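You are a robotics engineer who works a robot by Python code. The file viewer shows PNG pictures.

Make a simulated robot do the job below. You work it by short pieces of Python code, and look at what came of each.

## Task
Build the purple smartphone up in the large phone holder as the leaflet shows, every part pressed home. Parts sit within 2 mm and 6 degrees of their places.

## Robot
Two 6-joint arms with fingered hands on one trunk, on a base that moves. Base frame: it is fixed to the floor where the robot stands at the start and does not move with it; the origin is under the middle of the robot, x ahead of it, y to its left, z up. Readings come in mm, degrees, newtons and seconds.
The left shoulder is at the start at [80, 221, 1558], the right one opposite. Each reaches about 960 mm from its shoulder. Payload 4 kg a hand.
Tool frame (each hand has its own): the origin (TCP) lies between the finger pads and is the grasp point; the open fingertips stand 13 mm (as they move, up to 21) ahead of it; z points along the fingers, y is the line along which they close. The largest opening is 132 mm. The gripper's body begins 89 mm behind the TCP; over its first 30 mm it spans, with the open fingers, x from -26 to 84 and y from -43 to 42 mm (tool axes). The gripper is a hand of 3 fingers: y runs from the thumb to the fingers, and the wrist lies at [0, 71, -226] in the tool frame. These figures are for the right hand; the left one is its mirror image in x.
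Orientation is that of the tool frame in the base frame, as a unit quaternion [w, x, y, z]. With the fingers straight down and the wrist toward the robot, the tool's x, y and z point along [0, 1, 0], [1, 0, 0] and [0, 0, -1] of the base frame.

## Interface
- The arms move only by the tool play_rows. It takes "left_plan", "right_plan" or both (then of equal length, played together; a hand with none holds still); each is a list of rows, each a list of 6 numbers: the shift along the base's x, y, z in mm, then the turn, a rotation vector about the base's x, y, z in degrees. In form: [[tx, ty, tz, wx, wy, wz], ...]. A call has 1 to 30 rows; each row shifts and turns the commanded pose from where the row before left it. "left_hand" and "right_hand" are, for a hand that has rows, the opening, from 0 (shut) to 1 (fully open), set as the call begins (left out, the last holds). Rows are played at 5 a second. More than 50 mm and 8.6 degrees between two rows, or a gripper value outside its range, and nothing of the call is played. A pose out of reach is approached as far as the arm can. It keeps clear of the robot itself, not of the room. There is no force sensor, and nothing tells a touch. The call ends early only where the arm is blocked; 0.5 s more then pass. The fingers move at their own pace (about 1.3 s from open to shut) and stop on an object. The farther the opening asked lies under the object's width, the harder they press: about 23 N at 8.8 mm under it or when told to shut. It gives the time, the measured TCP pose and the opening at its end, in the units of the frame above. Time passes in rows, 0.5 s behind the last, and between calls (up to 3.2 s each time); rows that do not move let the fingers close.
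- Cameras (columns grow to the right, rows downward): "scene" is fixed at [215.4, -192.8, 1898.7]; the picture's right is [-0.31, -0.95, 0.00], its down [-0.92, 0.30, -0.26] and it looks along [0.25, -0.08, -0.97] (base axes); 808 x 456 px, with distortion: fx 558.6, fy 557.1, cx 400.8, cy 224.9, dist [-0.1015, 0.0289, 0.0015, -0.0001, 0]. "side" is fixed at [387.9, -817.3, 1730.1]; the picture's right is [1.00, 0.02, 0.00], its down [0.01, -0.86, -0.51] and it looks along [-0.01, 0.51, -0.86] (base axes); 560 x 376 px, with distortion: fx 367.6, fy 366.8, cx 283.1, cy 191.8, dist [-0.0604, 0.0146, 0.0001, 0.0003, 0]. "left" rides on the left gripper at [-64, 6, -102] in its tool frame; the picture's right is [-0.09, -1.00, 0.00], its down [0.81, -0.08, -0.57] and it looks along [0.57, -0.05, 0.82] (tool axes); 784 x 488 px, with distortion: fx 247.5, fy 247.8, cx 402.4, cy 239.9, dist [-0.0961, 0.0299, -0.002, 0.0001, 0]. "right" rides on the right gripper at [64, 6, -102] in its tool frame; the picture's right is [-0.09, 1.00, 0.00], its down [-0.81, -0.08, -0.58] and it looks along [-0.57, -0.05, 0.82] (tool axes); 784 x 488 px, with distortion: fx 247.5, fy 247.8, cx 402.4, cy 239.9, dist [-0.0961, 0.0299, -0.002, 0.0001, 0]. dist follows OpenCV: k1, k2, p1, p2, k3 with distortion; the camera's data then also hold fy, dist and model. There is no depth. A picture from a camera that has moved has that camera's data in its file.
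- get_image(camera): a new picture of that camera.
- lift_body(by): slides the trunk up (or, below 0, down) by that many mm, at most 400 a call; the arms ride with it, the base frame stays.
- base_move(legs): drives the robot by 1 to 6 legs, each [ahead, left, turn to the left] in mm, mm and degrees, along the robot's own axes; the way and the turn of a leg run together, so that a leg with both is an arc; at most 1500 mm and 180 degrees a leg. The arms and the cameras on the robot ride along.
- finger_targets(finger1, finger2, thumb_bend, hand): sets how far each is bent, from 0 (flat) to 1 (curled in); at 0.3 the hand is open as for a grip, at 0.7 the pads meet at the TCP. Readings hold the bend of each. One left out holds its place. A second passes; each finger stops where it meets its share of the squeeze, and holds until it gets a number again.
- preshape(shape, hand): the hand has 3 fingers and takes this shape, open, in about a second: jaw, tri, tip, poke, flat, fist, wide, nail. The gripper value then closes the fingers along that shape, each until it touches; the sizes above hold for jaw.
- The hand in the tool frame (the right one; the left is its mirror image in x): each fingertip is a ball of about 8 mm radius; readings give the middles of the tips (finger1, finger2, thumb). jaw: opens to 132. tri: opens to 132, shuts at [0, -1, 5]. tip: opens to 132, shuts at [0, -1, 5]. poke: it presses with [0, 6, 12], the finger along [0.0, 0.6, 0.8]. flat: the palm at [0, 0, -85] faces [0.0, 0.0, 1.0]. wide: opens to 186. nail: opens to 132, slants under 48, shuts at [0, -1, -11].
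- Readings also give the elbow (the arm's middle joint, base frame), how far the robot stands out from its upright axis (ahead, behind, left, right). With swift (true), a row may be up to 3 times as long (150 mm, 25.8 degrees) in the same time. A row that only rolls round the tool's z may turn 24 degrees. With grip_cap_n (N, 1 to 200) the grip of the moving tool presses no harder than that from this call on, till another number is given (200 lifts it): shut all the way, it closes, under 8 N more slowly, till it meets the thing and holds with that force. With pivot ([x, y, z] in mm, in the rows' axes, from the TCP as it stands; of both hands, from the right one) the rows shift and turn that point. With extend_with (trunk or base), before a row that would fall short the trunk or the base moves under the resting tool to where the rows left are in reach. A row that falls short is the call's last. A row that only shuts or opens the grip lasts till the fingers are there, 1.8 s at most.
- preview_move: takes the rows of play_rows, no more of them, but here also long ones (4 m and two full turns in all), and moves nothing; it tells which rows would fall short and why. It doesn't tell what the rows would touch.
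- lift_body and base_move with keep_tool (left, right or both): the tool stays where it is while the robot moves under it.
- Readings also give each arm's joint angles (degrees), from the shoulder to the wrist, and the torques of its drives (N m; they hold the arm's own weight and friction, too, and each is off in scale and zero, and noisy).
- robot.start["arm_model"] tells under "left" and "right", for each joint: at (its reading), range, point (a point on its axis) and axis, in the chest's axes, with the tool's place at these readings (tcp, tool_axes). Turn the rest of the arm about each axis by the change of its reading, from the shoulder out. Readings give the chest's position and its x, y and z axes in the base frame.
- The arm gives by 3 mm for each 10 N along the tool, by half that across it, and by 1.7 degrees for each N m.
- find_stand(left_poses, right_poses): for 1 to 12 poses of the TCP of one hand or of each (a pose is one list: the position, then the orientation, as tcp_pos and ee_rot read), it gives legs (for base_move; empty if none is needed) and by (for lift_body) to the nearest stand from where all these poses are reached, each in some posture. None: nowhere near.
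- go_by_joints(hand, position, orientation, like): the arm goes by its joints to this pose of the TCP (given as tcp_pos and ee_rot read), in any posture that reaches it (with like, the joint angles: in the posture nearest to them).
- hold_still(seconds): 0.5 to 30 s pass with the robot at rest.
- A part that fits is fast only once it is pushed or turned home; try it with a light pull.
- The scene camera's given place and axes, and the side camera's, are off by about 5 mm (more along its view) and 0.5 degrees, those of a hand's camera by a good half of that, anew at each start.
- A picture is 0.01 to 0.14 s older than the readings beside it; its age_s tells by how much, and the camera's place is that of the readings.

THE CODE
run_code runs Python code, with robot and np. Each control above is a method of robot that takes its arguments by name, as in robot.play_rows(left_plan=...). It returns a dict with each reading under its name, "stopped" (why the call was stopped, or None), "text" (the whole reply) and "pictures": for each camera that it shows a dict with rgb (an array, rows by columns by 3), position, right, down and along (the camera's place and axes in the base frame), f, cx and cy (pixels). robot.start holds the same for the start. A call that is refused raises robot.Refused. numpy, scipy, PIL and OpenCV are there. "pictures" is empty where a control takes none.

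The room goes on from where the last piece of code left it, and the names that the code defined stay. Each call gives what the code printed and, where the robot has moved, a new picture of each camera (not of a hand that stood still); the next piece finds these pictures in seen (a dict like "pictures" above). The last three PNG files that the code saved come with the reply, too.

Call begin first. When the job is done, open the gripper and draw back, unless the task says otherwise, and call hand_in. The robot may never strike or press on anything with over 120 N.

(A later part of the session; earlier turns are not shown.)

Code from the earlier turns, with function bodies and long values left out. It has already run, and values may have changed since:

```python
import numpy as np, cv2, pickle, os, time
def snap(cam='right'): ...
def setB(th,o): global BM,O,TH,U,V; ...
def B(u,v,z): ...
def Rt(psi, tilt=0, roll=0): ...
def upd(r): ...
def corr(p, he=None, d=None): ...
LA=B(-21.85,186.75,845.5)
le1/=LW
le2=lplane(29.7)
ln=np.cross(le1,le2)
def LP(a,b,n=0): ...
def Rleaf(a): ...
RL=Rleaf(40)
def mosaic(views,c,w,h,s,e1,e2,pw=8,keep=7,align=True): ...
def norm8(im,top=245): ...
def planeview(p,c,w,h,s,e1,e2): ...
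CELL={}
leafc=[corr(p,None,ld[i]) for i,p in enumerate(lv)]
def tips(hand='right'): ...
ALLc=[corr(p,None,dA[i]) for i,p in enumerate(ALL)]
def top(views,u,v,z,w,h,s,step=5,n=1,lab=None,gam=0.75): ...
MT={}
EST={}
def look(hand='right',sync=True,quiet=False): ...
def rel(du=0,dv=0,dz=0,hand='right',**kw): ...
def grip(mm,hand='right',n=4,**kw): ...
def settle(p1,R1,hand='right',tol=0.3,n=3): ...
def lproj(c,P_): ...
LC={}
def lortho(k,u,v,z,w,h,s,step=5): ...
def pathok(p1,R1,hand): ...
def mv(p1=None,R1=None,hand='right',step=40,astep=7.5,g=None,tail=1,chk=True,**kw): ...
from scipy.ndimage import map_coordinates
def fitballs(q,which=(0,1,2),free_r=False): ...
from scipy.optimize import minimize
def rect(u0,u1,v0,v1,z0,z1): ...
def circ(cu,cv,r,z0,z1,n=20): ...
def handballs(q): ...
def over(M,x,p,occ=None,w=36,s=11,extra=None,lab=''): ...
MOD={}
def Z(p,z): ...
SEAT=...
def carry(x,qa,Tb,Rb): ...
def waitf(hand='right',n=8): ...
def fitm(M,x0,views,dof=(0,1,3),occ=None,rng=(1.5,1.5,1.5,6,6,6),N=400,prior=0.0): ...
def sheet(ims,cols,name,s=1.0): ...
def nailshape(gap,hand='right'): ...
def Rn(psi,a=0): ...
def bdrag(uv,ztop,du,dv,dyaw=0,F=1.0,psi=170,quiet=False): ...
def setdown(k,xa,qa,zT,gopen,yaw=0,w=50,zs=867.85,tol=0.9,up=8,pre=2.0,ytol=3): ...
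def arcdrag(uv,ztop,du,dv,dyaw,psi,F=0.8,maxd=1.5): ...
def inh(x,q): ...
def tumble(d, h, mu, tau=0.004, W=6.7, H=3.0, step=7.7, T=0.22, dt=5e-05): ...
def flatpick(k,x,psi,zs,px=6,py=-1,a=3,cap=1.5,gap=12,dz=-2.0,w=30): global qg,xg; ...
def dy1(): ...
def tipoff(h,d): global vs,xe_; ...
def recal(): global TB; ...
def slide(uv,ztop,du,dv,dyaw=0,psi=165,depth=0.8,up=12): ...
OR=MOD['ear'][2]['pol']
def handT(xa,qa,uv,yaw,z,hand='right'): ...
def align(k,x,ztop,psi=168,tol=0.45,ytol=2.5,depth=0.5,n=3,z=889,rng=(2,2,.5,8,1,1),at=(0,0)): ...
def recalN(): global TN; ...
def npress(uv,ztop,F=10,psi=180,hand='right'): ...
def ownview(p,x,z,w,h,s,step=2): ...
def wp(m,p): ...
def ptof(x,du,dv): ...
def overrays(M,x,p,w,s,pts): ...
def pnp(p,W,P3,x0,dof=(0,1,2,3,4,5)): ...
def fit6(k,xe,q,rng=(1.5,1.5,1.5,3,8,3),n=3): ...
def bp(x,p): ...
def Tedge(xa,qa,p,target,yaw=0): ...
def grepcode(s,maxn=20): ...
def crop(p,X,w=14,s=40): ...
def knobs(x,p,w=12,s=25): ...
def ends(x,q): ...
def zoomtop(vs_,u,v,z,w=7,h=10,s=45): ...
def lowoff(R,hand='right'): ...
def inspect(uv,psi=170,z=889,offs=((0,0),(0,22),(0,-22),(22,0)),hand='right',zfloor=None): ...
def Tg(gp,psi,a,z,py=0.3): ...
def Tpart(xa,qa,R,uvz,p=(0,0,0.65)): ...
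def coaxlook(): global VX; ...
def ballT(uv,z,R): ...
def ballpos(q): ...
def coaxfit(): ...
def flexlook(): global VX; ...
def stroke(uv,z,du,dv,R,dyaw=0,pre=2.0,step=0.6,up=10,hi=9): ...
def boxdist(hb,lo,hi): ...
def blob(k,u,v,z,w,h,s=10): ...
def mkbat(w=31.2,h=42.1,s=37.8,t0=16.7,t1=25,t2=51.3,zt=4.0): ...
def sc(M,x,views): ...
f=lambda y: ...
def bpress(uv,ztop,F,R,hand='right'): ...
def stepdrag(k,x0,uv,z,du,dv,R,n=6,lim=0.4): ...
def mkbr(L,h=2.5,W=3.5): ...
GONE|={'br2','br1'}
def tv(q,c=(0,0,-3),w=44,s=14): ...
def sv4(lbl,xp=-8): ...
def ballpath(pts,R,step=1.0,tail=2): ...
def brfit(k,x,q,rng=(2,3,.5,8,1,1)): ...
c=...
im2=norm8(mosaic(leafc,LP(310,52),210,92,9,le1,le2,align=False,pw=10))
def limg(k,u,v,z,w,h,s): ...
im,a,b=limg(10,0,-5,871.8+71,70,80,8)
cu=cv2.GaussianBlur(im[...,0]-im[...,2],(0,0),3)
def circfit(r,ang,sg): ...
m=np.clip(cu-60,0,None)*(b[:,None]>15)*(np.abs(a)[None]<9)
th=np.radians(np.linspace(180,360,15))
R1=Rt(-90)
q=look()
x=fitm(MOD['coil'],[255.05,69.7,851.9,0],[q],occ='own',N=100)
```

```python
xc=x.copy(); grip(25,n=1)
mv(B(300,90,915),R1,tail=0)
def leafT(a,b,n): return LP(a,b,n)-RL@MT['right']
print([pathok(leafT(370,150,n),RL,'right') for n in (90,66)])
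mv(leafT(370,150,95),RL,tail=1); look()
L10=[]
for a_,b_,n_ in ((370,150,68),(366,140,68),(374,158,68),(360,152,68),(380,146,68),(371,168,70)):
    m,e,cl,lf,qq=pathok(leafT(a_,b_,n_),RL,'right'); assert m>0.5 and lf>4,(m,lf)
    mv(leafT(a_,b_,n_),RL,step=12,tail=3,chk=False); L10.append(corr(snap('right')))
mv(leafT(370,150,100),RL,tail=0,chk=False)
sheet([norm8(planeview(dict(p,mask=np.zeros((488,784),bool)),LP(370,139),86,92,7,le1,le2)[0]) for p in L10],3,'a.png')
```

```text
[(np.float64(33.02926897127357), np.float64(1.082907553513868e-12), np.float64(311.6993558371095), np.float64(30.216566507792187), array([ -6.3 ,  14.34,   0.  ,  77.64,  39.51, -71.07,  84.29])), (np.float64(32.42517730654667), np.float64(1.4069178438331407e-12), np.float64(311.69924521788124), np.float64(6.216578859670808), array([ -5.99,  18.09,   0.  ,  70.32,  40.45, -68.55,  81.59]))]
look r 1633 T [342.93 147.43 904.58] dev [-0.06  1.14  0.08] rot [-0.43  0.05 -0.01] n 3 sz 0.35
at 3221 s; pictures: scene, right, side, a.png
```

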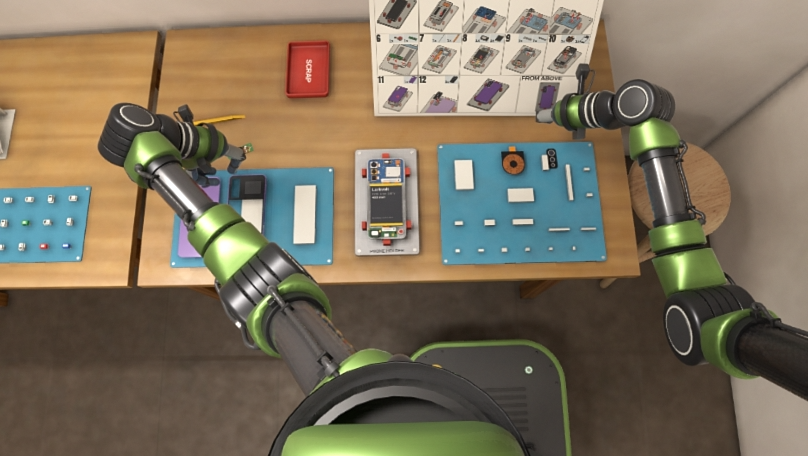

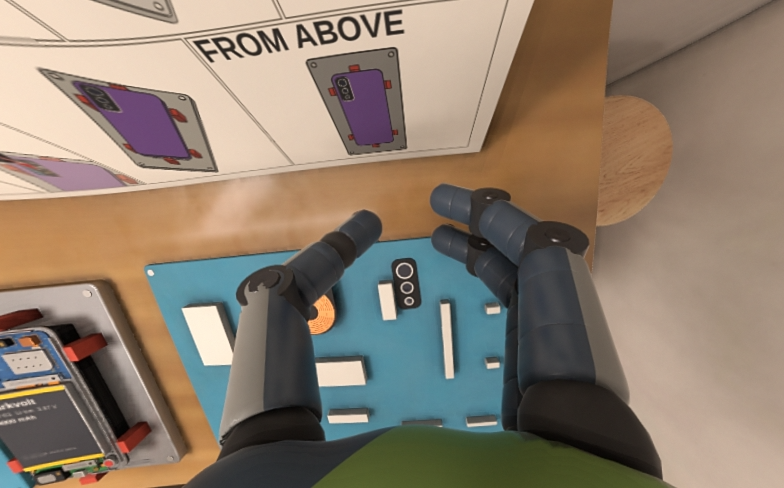

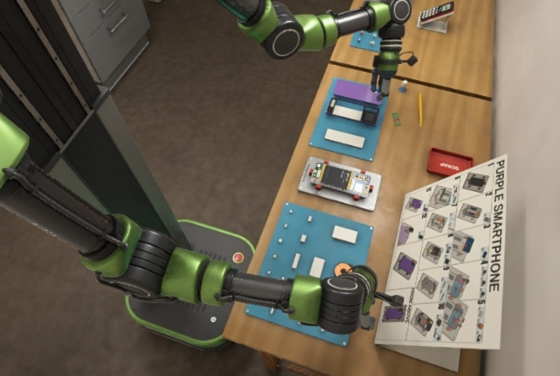

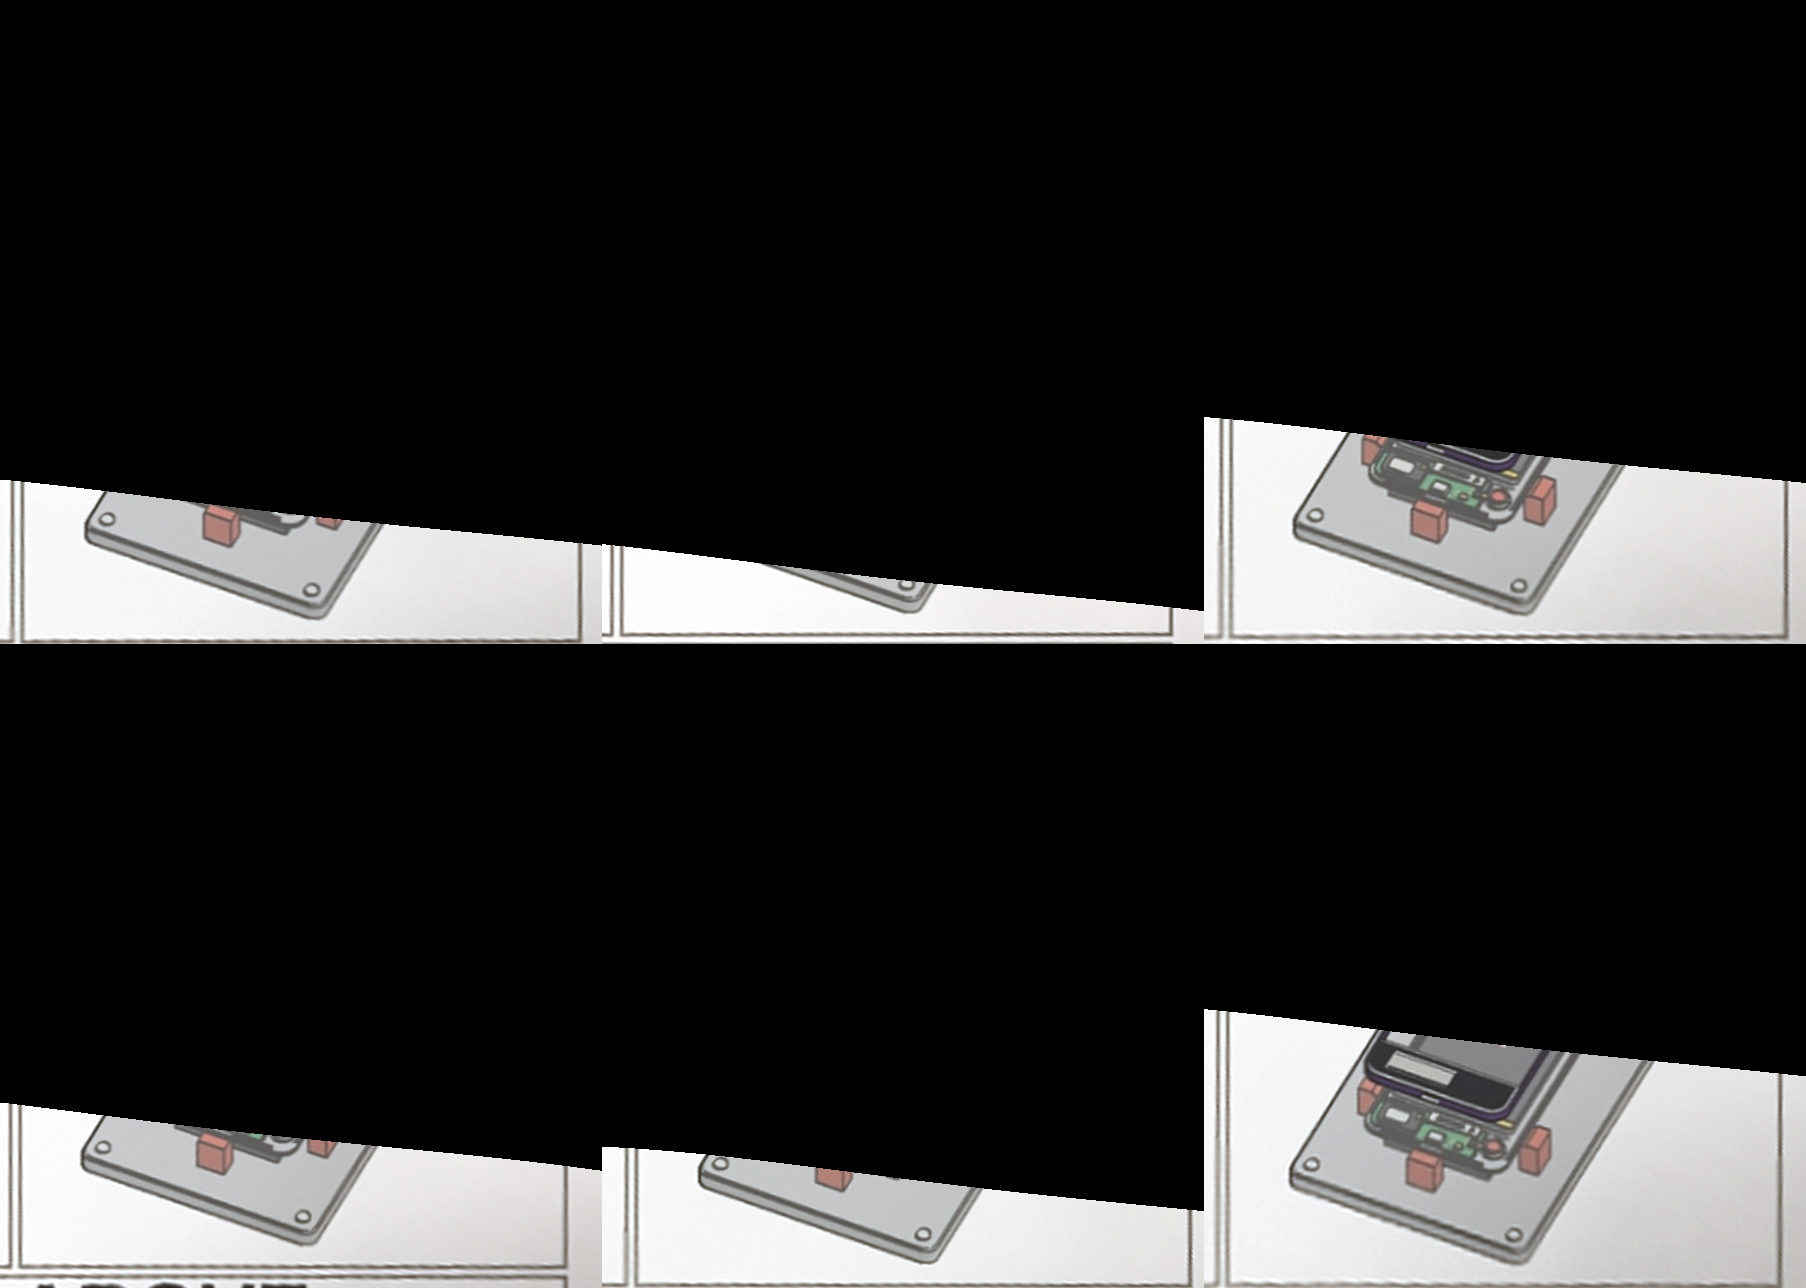

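```python
L10=[]
for ang,a_,b_,n_ in ((40,370,190,68),(40,364,197,68),(40,374,203,68),(40,358,186,68),(30,362,183,84),(30,372,188,84),(30,366,176,84),(20,366,176,100),(20,360,172,100)):
    R_=Rleaf(ang); T_=LP(a_,b_,n_)-R_@MT['right']
    m,e,cl,lf,qq=pathok(T_,R_,'right'); assert m>0.5 and lf>4,(m,lf)
    mv(T_,R_,step=15,tail=3,chk=False); L10.append(dict(corr(snap('right')),mask=np.zeros((488,784),bool)))
mv(B(290,90,930),Rt(-90),tail=0)
sheet([norm8(planeview(p,LP(370,139),86,92,7,le1,le2)[0]) for p in L10],3,'a.png')
```

```text
at 3232 s; pictures: scene, right, side, a.png
```

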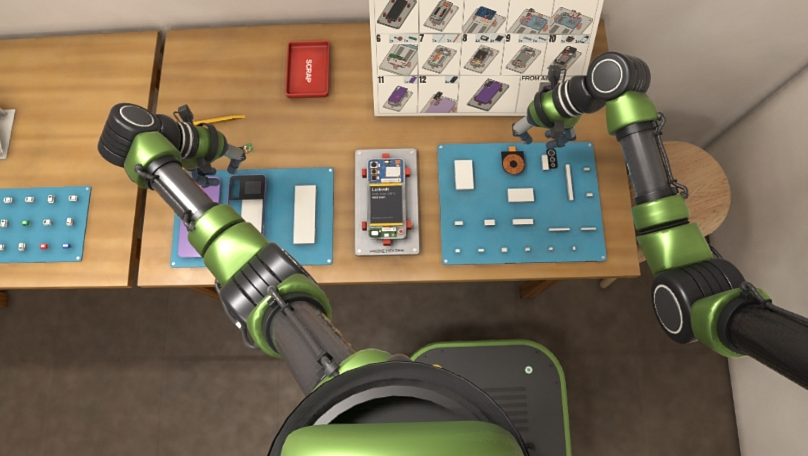

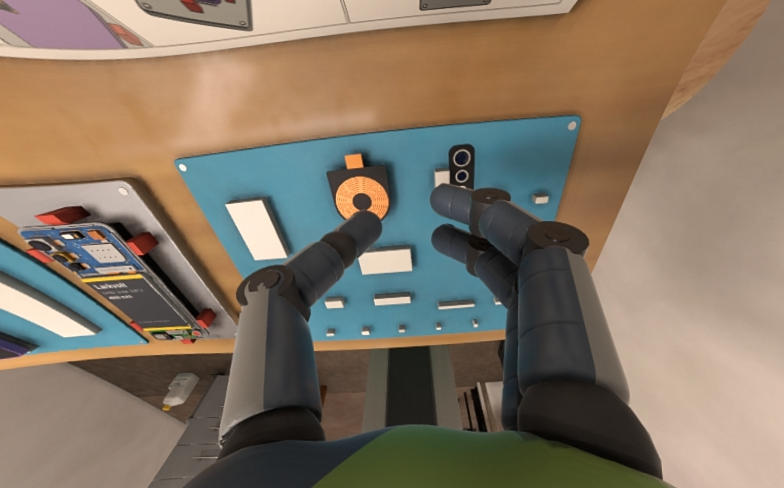

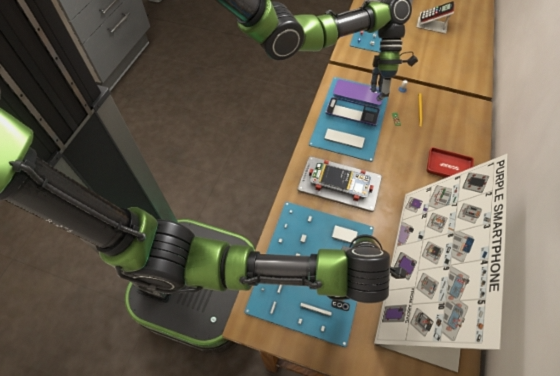

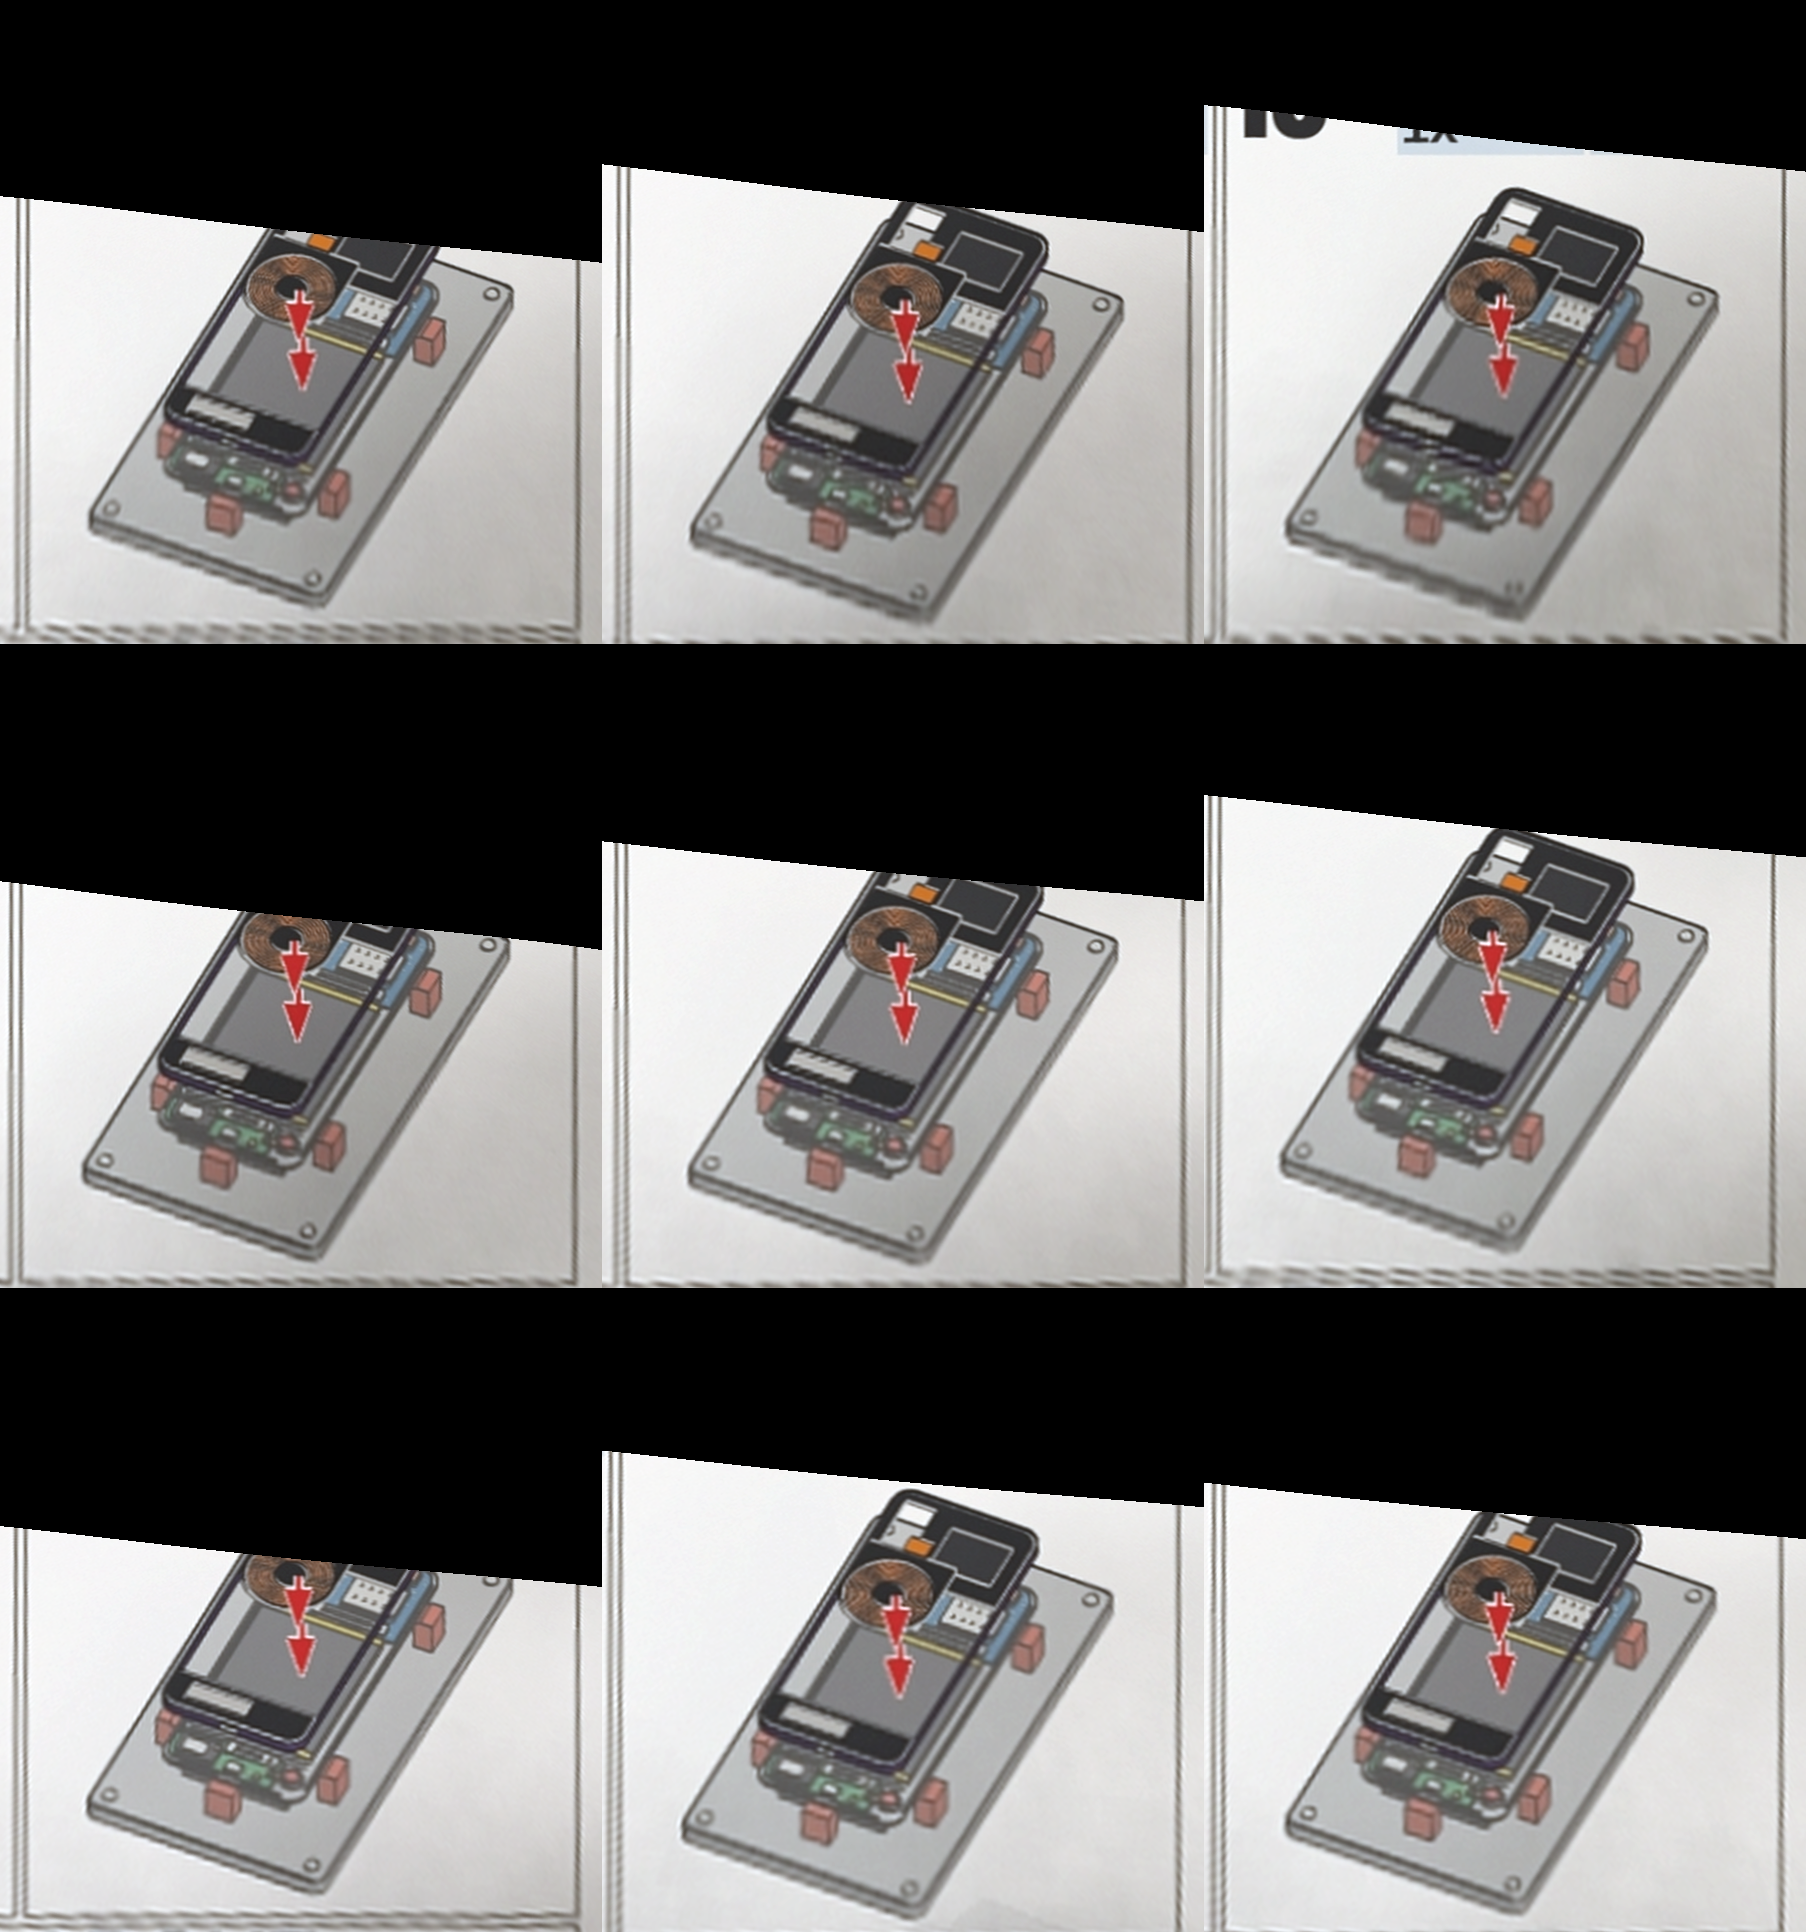

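```python
S_=14
PV=[planeview(p,LP(370,139),86,92,S_,le1,le2) for p in L10]
gf=lambda im:(cv2.GaussianBlur(im.mean(2),(0,0),2.5)/(cv2.GaussianBlur(im.mean(2),(0,0),40)+5)).astype(np.float32)
ref=cv2.resize(CELL[10].astype(np.float32),None,fx=1.4,fy=1.4,interpolation=cv2.INTER_CUBIC)
reg=np.zeros(ref.shape[:2],np.uint8); reg[380:1240,150:1060]=1
for it in range(2):
    acc=0;wa=0;Rg=gf(ref)
    for im,r in PV:
        m=cv2.erode((r>0.5).astype(np.uint8),np.ones((31,31))); im2=im.copy(); im2[r<=0.5]=np.median(im[r>0.5],0)
        g=gf(im2); sh,_=cv2.phaseCorrelate((Rg-1)*reg*m,(g-1)*reg*m); H=np.array([[1,0,sh[0]],[0,1,sh[1]],[0,0,1]],np.float32)
        cc,H=cv2.findTransformECC(Rg,g,H,cv2.MOTION_HOMOGRAPHY,(3,100,1e-6),(m*reg).astype(np.uint8),1)
        w_=lambda a,fl:cv2.warpPerspective(a,H,a.shape[1::-1],flags=fl|cv2.WARP_INVERSE_MAP)
        wi=w_(im2,cv2.INTER_CUBIC); wr=w_((r**4*cv2.GaussianBlur(m.astype(np.float32),(0,0),6)*m).astype(np.float32),cv2.INTER_LINEAR)
        mm=(wr>0)&(reg>0); wi*=ref[mm].mean(0)/wi[mm].mean(0); acc=acc+wi*wr[...,None]; wa=wa+wr
        if it: print(round(cc,3),end=' ')
    new=acc/(wa[...,None]+1e-9); new[wa<1e-3]=ref[wa<1e-3]; ref=new.astype(np.float32)
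sharp=np.clip(ref+0.8*(ref-cv2.GaussianBlur(ref,(0,0),3)),0,255)
CELL[110]=sharp.astype(np.uint8); c=LC[10]; LC[110]=np.array([c[0]*1.4,c[1],c[2],(c[3]+.5)*1.4-.5,(c[4]+.5)*1.4-.5])
sheet([lortho(110,0,0,871.8+71,80,90,11,5),lortho(110,5,30,869.65,80,90,11,5)],2,'a.png')
```

```text
Traceback (most recent call last):
  File "code337", line 11, in <module>
    cc,H=cv2.findTransformECC(Rg,g,H,cv2.MOTION_HOMOGRAPHY,(3,100,1e-6),(m*reg).astype(np.uint8),1)
         ~~~~~~~~~~~~~~~~~~~~^^^^^^^^^^^^^^^^^^^^^^^^^^^^^^^^^^^^^^^^^^^^^^^^^^^^^^^^^^^^^^^^^^^^^^
cv2.error: OpenCV(4.12.0) /io/opencv/modules/video/src/ecc.cpp:589: error: (-7:Iterations do not converge) The algorithm stopped before its convergence. The correlation is going to be minimized. Images may be uncorrelated or non-overlapped in function 'findTransformECC'
at 3232 s; pictures: none, as the robot has not moved
```

```python
gf=lambda im,s=2.5:(cv2.GaussianBlur(im.mean(2),(0,0),s)/(cv2.GaussianBlur(im.mean(2),(0,0),60)+5)).astype(np.float32)
ref=cv2.resize(CELL[10].astype(np.float32),None,fx=1.4,fy=1.4,interpolation=cv2.INTER_CUBIC)
HS={}
for it in range(2):
    acc=0;wa=0
    for j,(im,r) in enumerate(PV):
        m=cv2.erode((r>0.5).astype(np.uint8),np.ones((31,31))); im2=im.copy(); im2[r<=0.5]=np.median(im[r>0.5],0)
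        if it==0:
            Rm=cv2.matchTemplate(gf(im2,5),gf(ref,5)[640:1000,350:800],cv2.TM_CCOEFF_NORMED); iy,ix=np.unravel_index(Rm.argmax(),Rm.shape); H=np.array([[1,0,ix-350],[0,1,iy-640],[0,0,1]],np.float32)
        else: H=HS[j]
        for s_ in ((8,4,2.5) if it==0 else (2.5,)):
            cc,H=cv2.findTransformECC(gf(ref,s_),gf(im2,s_),H,cv2.MOTION_HOMOGRAPHY,(3,40,1e-5),(m*reg).astype(np.uint8),1)
        HS[j]=H; w_=lambda a,fl:cv2.warpPerspective(a,H,a.shape[1::-1],flags=fl|cv2.WARP_INVERSE_MAP)
        wi=w_(im2,cv2.INTER_CUBIC); wr=w_((r**4*cv2.GaussianBlur(m.astype(np.float32),(0,0),6)*m).astype(np.float32),cv2.INTER_LINEAR)
        mm=(wr>0)&(reg>0); wi*=ref[mm].mean(0)/wi[mm].mean(0); acc=acc+wi*wr[...,None]; wa=wa+wr
        print(round(cc,3),end=' ')
    new=acc/(wa[...,None]+1e-9); new[wa<1e-3]=ref[wa<1e-3]; ref=new.astype(np.float32)
sharp=np.clip(ref+0.8*(ref-cv2.GaussianBlur(ref,(0,0),3)),0,255)
CELL[110]=sharp.astype(np.uint8); c=LC[10]; LC[110]=np.array([c[0]*1.4,c[1],c[2],(c[3]+.5)*1.4-.5,(c[4]+.5)*1.4-.5])
sheet([lortho(110,0,0,871.8+71,80,90,11,5),lortho(110,5,30,869.65,80,90,11,5)],2,'a.png')
```

```text
0.985 0.985 0.984 0.978 0.988 0.988 0.969 0.99 0.99 0.991 0.992 0.99 0.984 0.993 0.995 0.977 0.996 0.995
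at 3232 s; pictures: a.png
```

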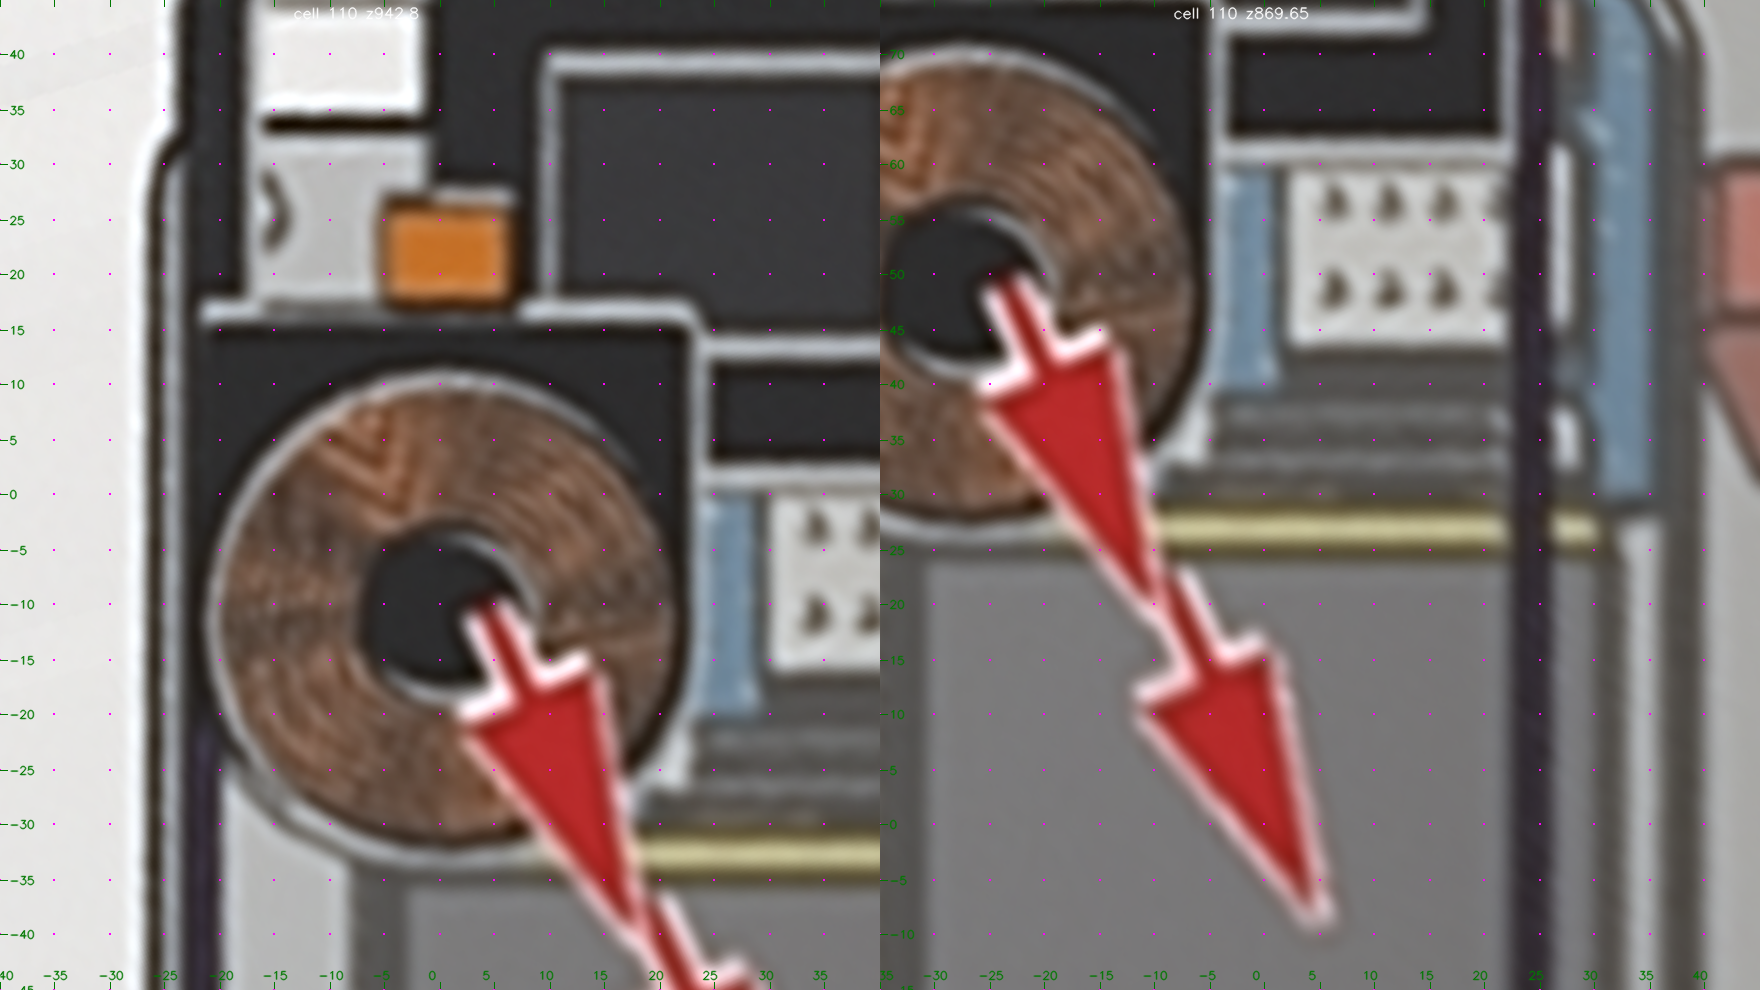

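```python
grip(56,n=2); R1=Rt(-90)
mv(B(255.5,76,890),R1,tail=0); look(); mv(B(255.5,76,868),R1,step=8,tail=2); q=look()
MOD['coil']=[wp(circ(0,0,21.5,0.85,0.85,32),OR),wp(circ(0,0,7.7,0.85,0.85,20),-OR),wp(rect(-6.3,6.3,27.7,38.2,0.6,0.6),OR)]
x=fitm(MOD['coil'],xc,[q],occ='own',N=100); print(x,fitm.score)
q=settle(B(x[0]+0.4,x[1]+8,859.6),R1,n=3); x=fitm(MOD['coil'],x,[q],occ='own',N=60); print(x,fitm.score); ims=[over(MOD['coil'],x,q,handballs(q),w=90,s=7)]
grip(30,n=8,grip_cap_n=2.5); waitf(); GONE.add('coil')
qg=look(sync=False); xg=fitm(MOD['coil'],x,[qg],dof=(0,1,2,3,4,5),occ='own',rng=(1,1,1,2,2,2),N=100); print(xg,fitm.score); ims.append(over(MOD['coil'],xg,qg,handballs(qg),w=90,s=7))
rel(dz=3,step=1,tail=2); q=look(); xe=carry(xg,qg,q['T'],q['R'])
xh=fitm(MOD['coil'],xe,[q],dof=(0,1,2,3,4,5),occ='own',rng=(1,1,1.5,2,4,4),N=200); print(xe,xh,fitm.score); tips(); ims.append(over(MOD['coil'],xh,q,handballs(q),w=90,s=7))
sheet(ims,3,'a.png')
```

```text
look r 1649 T [256.25  75.36 889.36] dev [ 0.75 -0.64 -0.64] rot [ 0.23 -0.33  0.01] n 12 sz 0.07
look r 1650 T [255.9   76.47 868.06] dev [0.4  0.47 0.06] rot [ 0.14  0.18 -0.04] n 9 sz 0.06
[254.87  69.73 851.9   -0.55   0.     0.  ] (0.59, 318)
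settle r 1653 T [255.22  77.88 859.48] err [-0.05  0.15 -0.12] rot [-0.04 -0.45  0.04] n 7 it 2
[254.95  69.75 851.9   -0.45   0.     0.  ] (0.6, 318)
jaw 43.9 [[12.2, 28.5, 5.1], [-12.4, 29.9, 4.9], [-0.2, -30.4, 3.4]] [0.57, 0.57, 0.57]
look r 1654 T [255.44  77.88 859.91] dev [0.22 0.   0.42] rot [ 0.03  0.04 -0.01] n 2 sz 0.10
[255.57  71.03 853.7    0.21   1.2    0.34] (0.61, 318)
look r 1655 T [254.91  77.82 863.09] dev [-0.31 -0.06  0.61] rot [ 0.09 -0.13  0.03] n 2 sz 0.10
[255.06  70.98 856.88   0.26   1.26   0.18] [255.49  71.37 853.73   0.16   1.38   0.25] (0.61, 293)
jaw 39.9 [[11.5, 26.7, 3.5], [-12.9, 27.3, 4.9], [-0.1, -27.4, 3.4]] [0.59, 0.58, 0.58]
at 3241 s; pictures: scene, right, side, a.png
```

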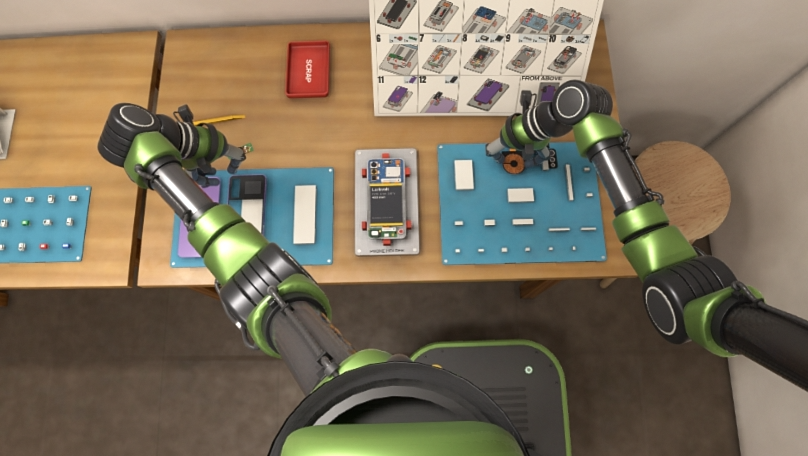

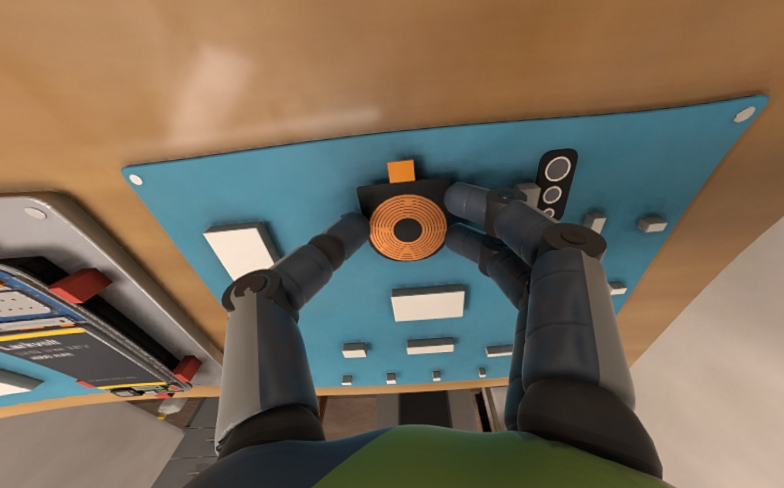

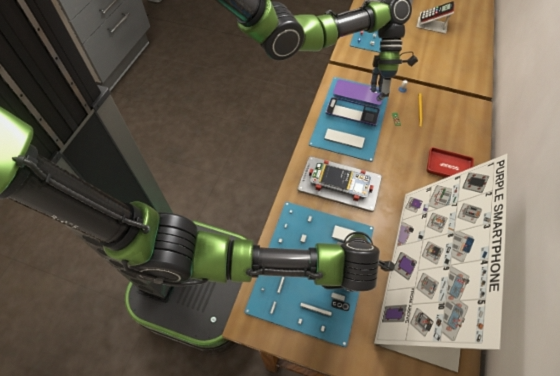

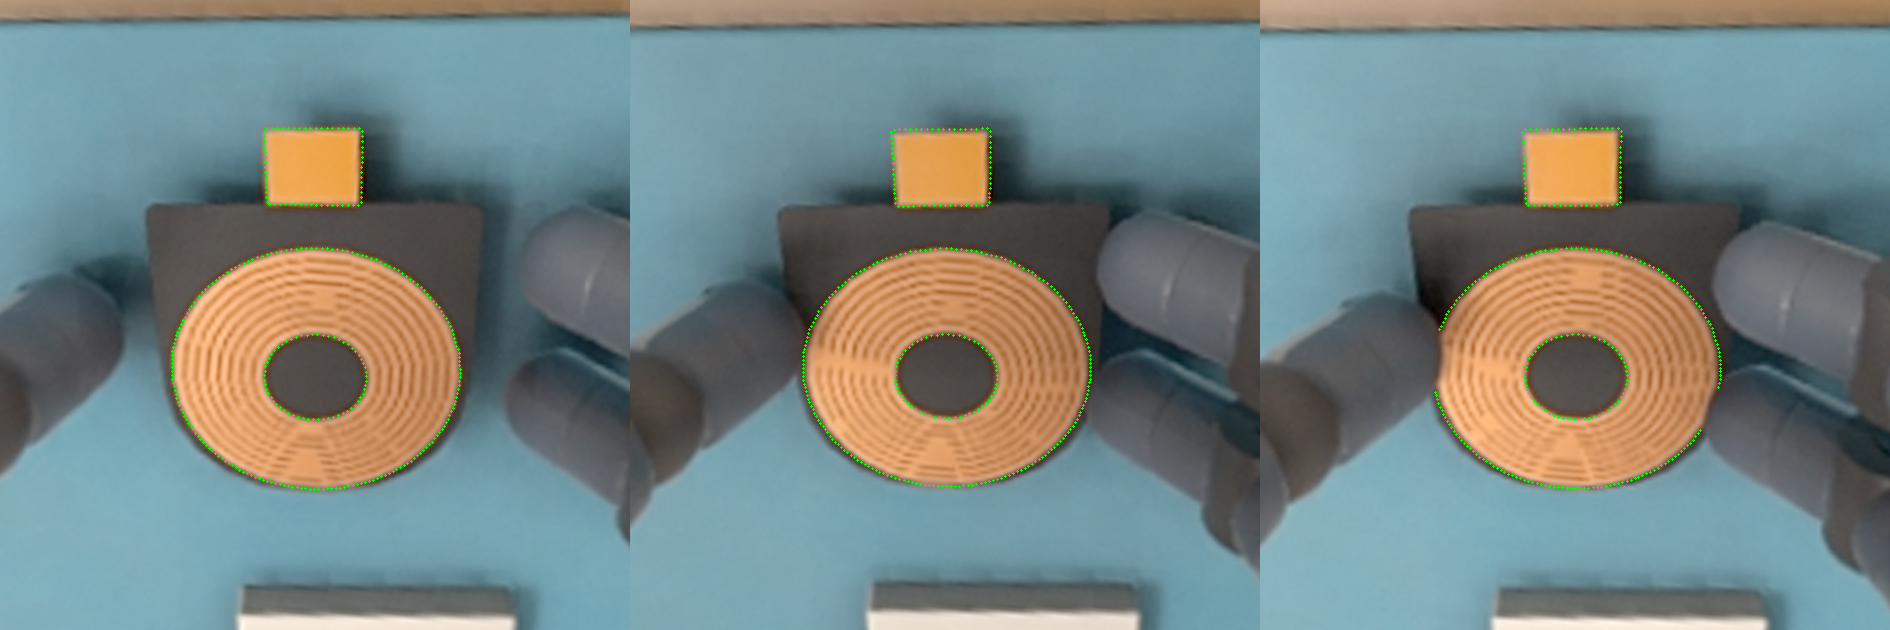

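```python
grip(56,n=4); rel(dz=14,step=5,tail=0); nailshape(44)
MOD['coil']=[wp(circ(0,0,21.3,0.85,0.85,32),OR),wp(circ(0,0,7.7,0.85,0.85,20),-OR),wp(rect(-6.2,6.2,27.7,38.1,0.6,0.6),OR)]
GONE.discard('coil')
R=Rn(-90,1.2); mv(B(256.8,78,866),R,step=8,tail=2); q=look()
x=fitm(MOD['coil'],xc,[q],occ='own',N=100); print(x,fitm.score)
Tp=B(x[0]+1.6,x[1]+8.5,0)
q=settle(Z(Tp,853),R,n=2); q=settle(Z(Tp,848.2),R,n=4,tol=0.4); x=fitm(MOD['coil'],x,[q],occ='own',N=60); print(x,fitm.score,inh(x,q)); ims=[over(MOD['coil'],x,q,handballs(q),w=90,s=7)]
grip(0,n=8,grip_cap_n=1.5); waitf(); GONE.add('coil')
qg=look(sync=False); xg=fitm(MOD['coil'],x,[qg],occ='own',rng=(1.5,1.5,1,3,2,2),N=100); print(xg,fitm.score,inh(xg,qg)); ims.append(over(MOD['coil'],xg,qg,handballs(qg),w=90,s=7))
rel(dz=3,step=0.6,tail=2); q=look(); xe=carry(xg,qg,q['T'],q['R'])
xh=fitm(MOD['coil'],xe,[q],dof=(0,1,2,3,4,5),occ='own',rng=(1,1,2,2,4,4),N=200); print(xe,xh,fitm.score); tips(); ims.append(over(MOD['coil'],xh,q,handballs(q),w=90,s=7))
sheet(ims,3,'a.png')
```

```text
nail 43.6 [[12.2, 28.8, -11.0], [-12.1, 30.8, -10.6], [0.5, -30.9, -12.1]] [0.61, 0.61, 0.48]
look r 1656 T [255.99  77.69 866.68] dev [-0.81 -0.31  0.68] rot [-0.11  0.04  0.08] n 6 sz 0.09
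[255.09  69.91 851.9    0.17   0.     0.  ] (0.56, 282)
settle r 1658 T [256.28  78.55 852.48] err [-0.41  0.14 -0.52] rot [-0.06  0.24  0.07] n 5 it 1
settle r 1662 T [256.48  78.89 848.12] err [-0.21  0.49 -0.08] rot [0.28 0.03 0.  ] n 6 it 3
[255.02  69.88 851.9    0.03   0.     0.  ] (0.56, 282) (array([-8.99, -1.55, -3.79]), 0.0)
nail 29.7 [[12.1, 21.9, -11.4], [-11.9, 23.2, -10.6], [0.4, -24.8, -12.6]] [0.66, 0.66, 0.48]
look r 1663 T [257.48  78.79 849.24] dev [ 1.   -0.1   1.12] rot [-0.45  0.03  0.08] n 1 sz 0.35
[256.12  69.63 851.9   -0.1    0.     0.  ] (0.57, 237) (array([-9.17, -1.43, -2.6 ]), 89.8)
look r 1664 T [258.24  78.75 851.46] dev [ 1.76 -0.15  0.34] rot [-0.47  0.01  0.16] n 1 sz 0.36
[256.89  69.59 854.12  -0.03  -0.02  -0.01] [257.13  70.88 856.1   -0.14   0.6    1.17] (0.59, 230)
nail 27.2 [[12.1, 21.9, -11.4], [-12.3, 22.5, -11.2], [-0.5, -22.7, -11.4]] [0.67, 0.66, 0.48]
at 3260 s; pictures: scene, right, side, a.png
```

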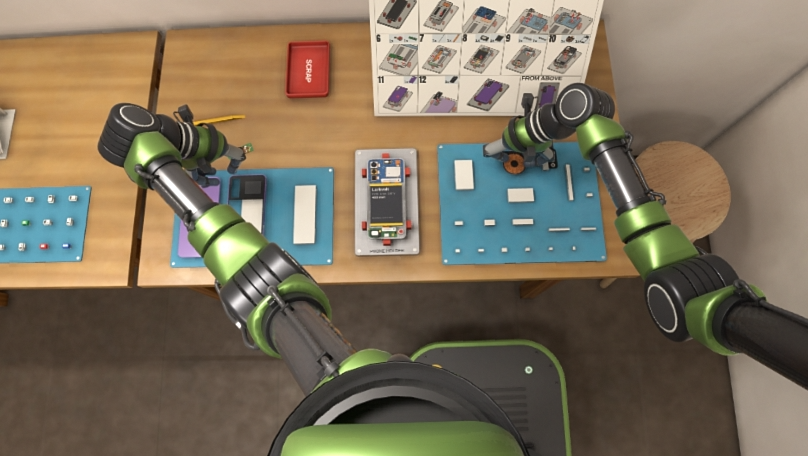

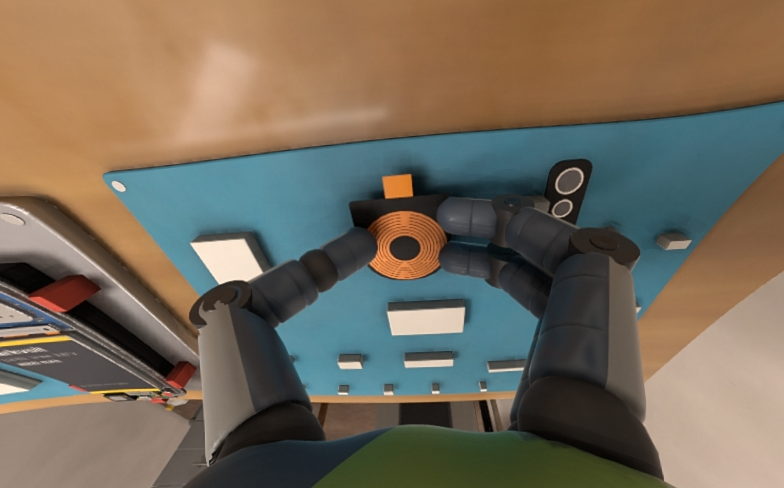

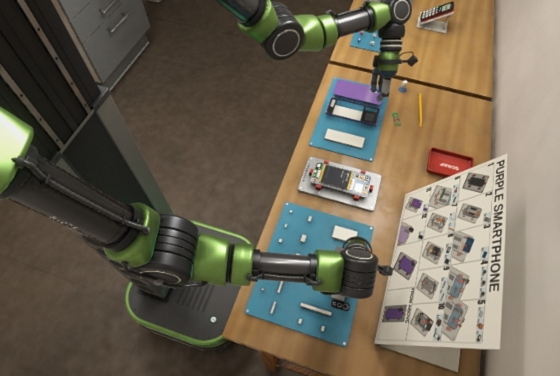

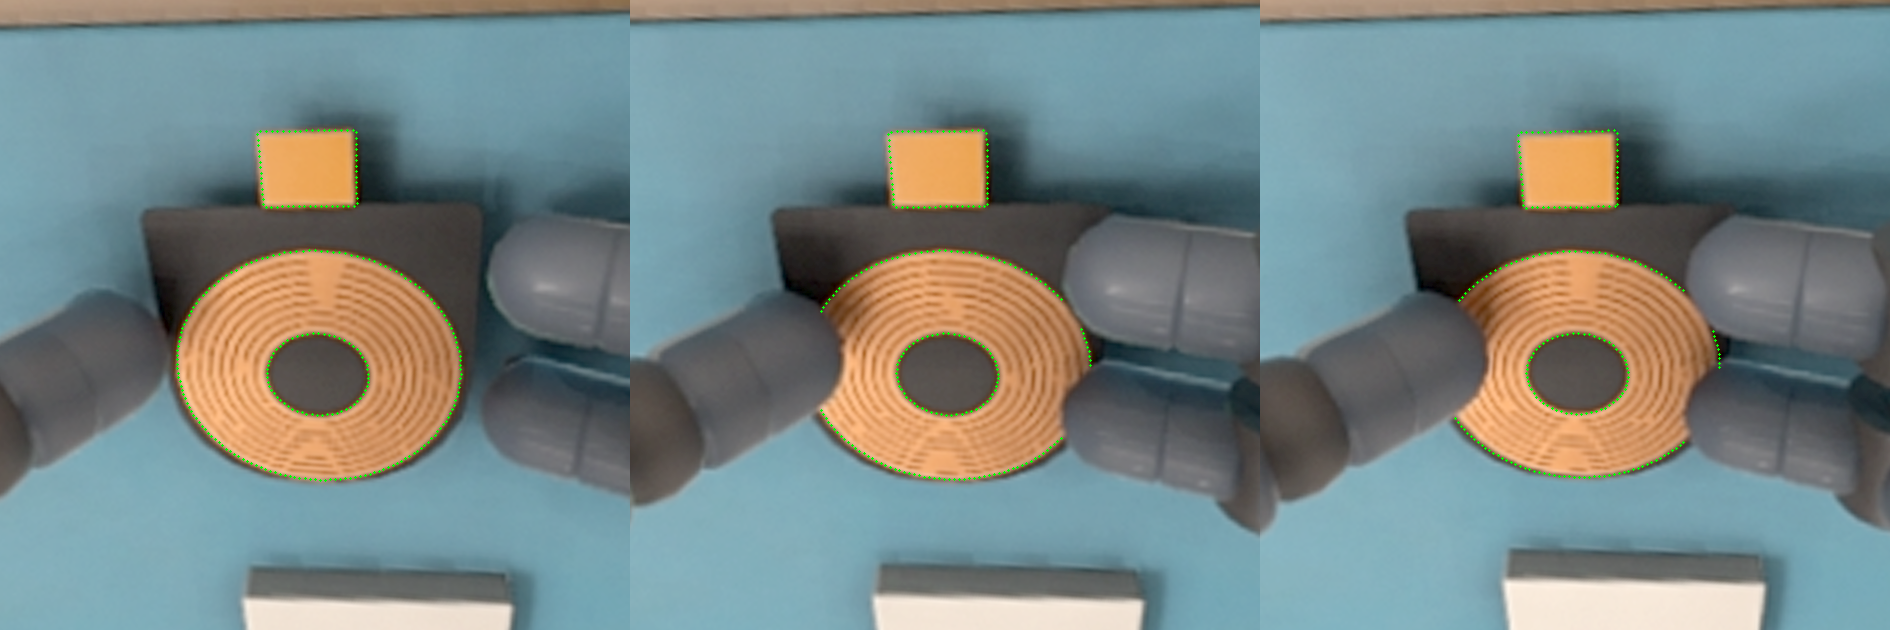

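```python
def coilfit(q,xe): 
    x_=fitm(MOD['coil'],xe,[q],occ='own',rng=(3,1.5,1,3,2,2),N=150); return x_
xe=carry(xg,qg,q['T'],q['R']); x0=coilfit(q,xe); q0=q; print(inh(x0,q),fitm.score); fitballs(q); print(q['ft'])
ims=[over(MOD['coil'],x0,q,handballs(q),w=90,s=7)]
for g_ in (31,35):
    grip(g_,n=5); waitf(); q=look(sync=False,quiet=True); x_=coilfit(q,carry(x0,q0,q['T'],q['R'])); print(g_,inh(x_,q),fitm.score); fitballs(q); print(q['ft']); ims.append(over(MOD['coil'],x_,q,handballs(q),w=90,s=7))
sheet(ims,3,'a.png')
```

```text
(array([-9.06, -1.26, -2.6 ]), 89.7) (0.57, 232)
[[ 12.    21.7  -11.1 ]
 [-12.    22.4   -9.05]
 [  0.   -22.   -11.05]]
nail 32.3 [[12.2, 23.4, -10.8], [-11.9, 23.8, -11.1], [0.1, -24.9, -11.9]] [0.65, 0.65, 0.48]
31 (array([-8.44,  0.05, -2.64]), 88.1) (0.58, 240)
[[ 12.   23.6 -12. ]
 [-12.   23.8  -9.3]
 [  0.  -24.4 -11.2]]
nail 34.8 [[12.1, 24.6, -11.5], [-11.7, 25.5, -10.8], [-0.6, -27.4, -12.2]] [0.64, 0.64, 0.48]
35 (array([-7.84,  1.99, -2.68]), 88.3) (0.58, 253)
[[ 12.   25.1 -11.2]
 [-12.   25.5  -9.3]
 [  0.  -25.5 -11.5]]
at 3265 s; pictures: scene, right, side, a.png
```

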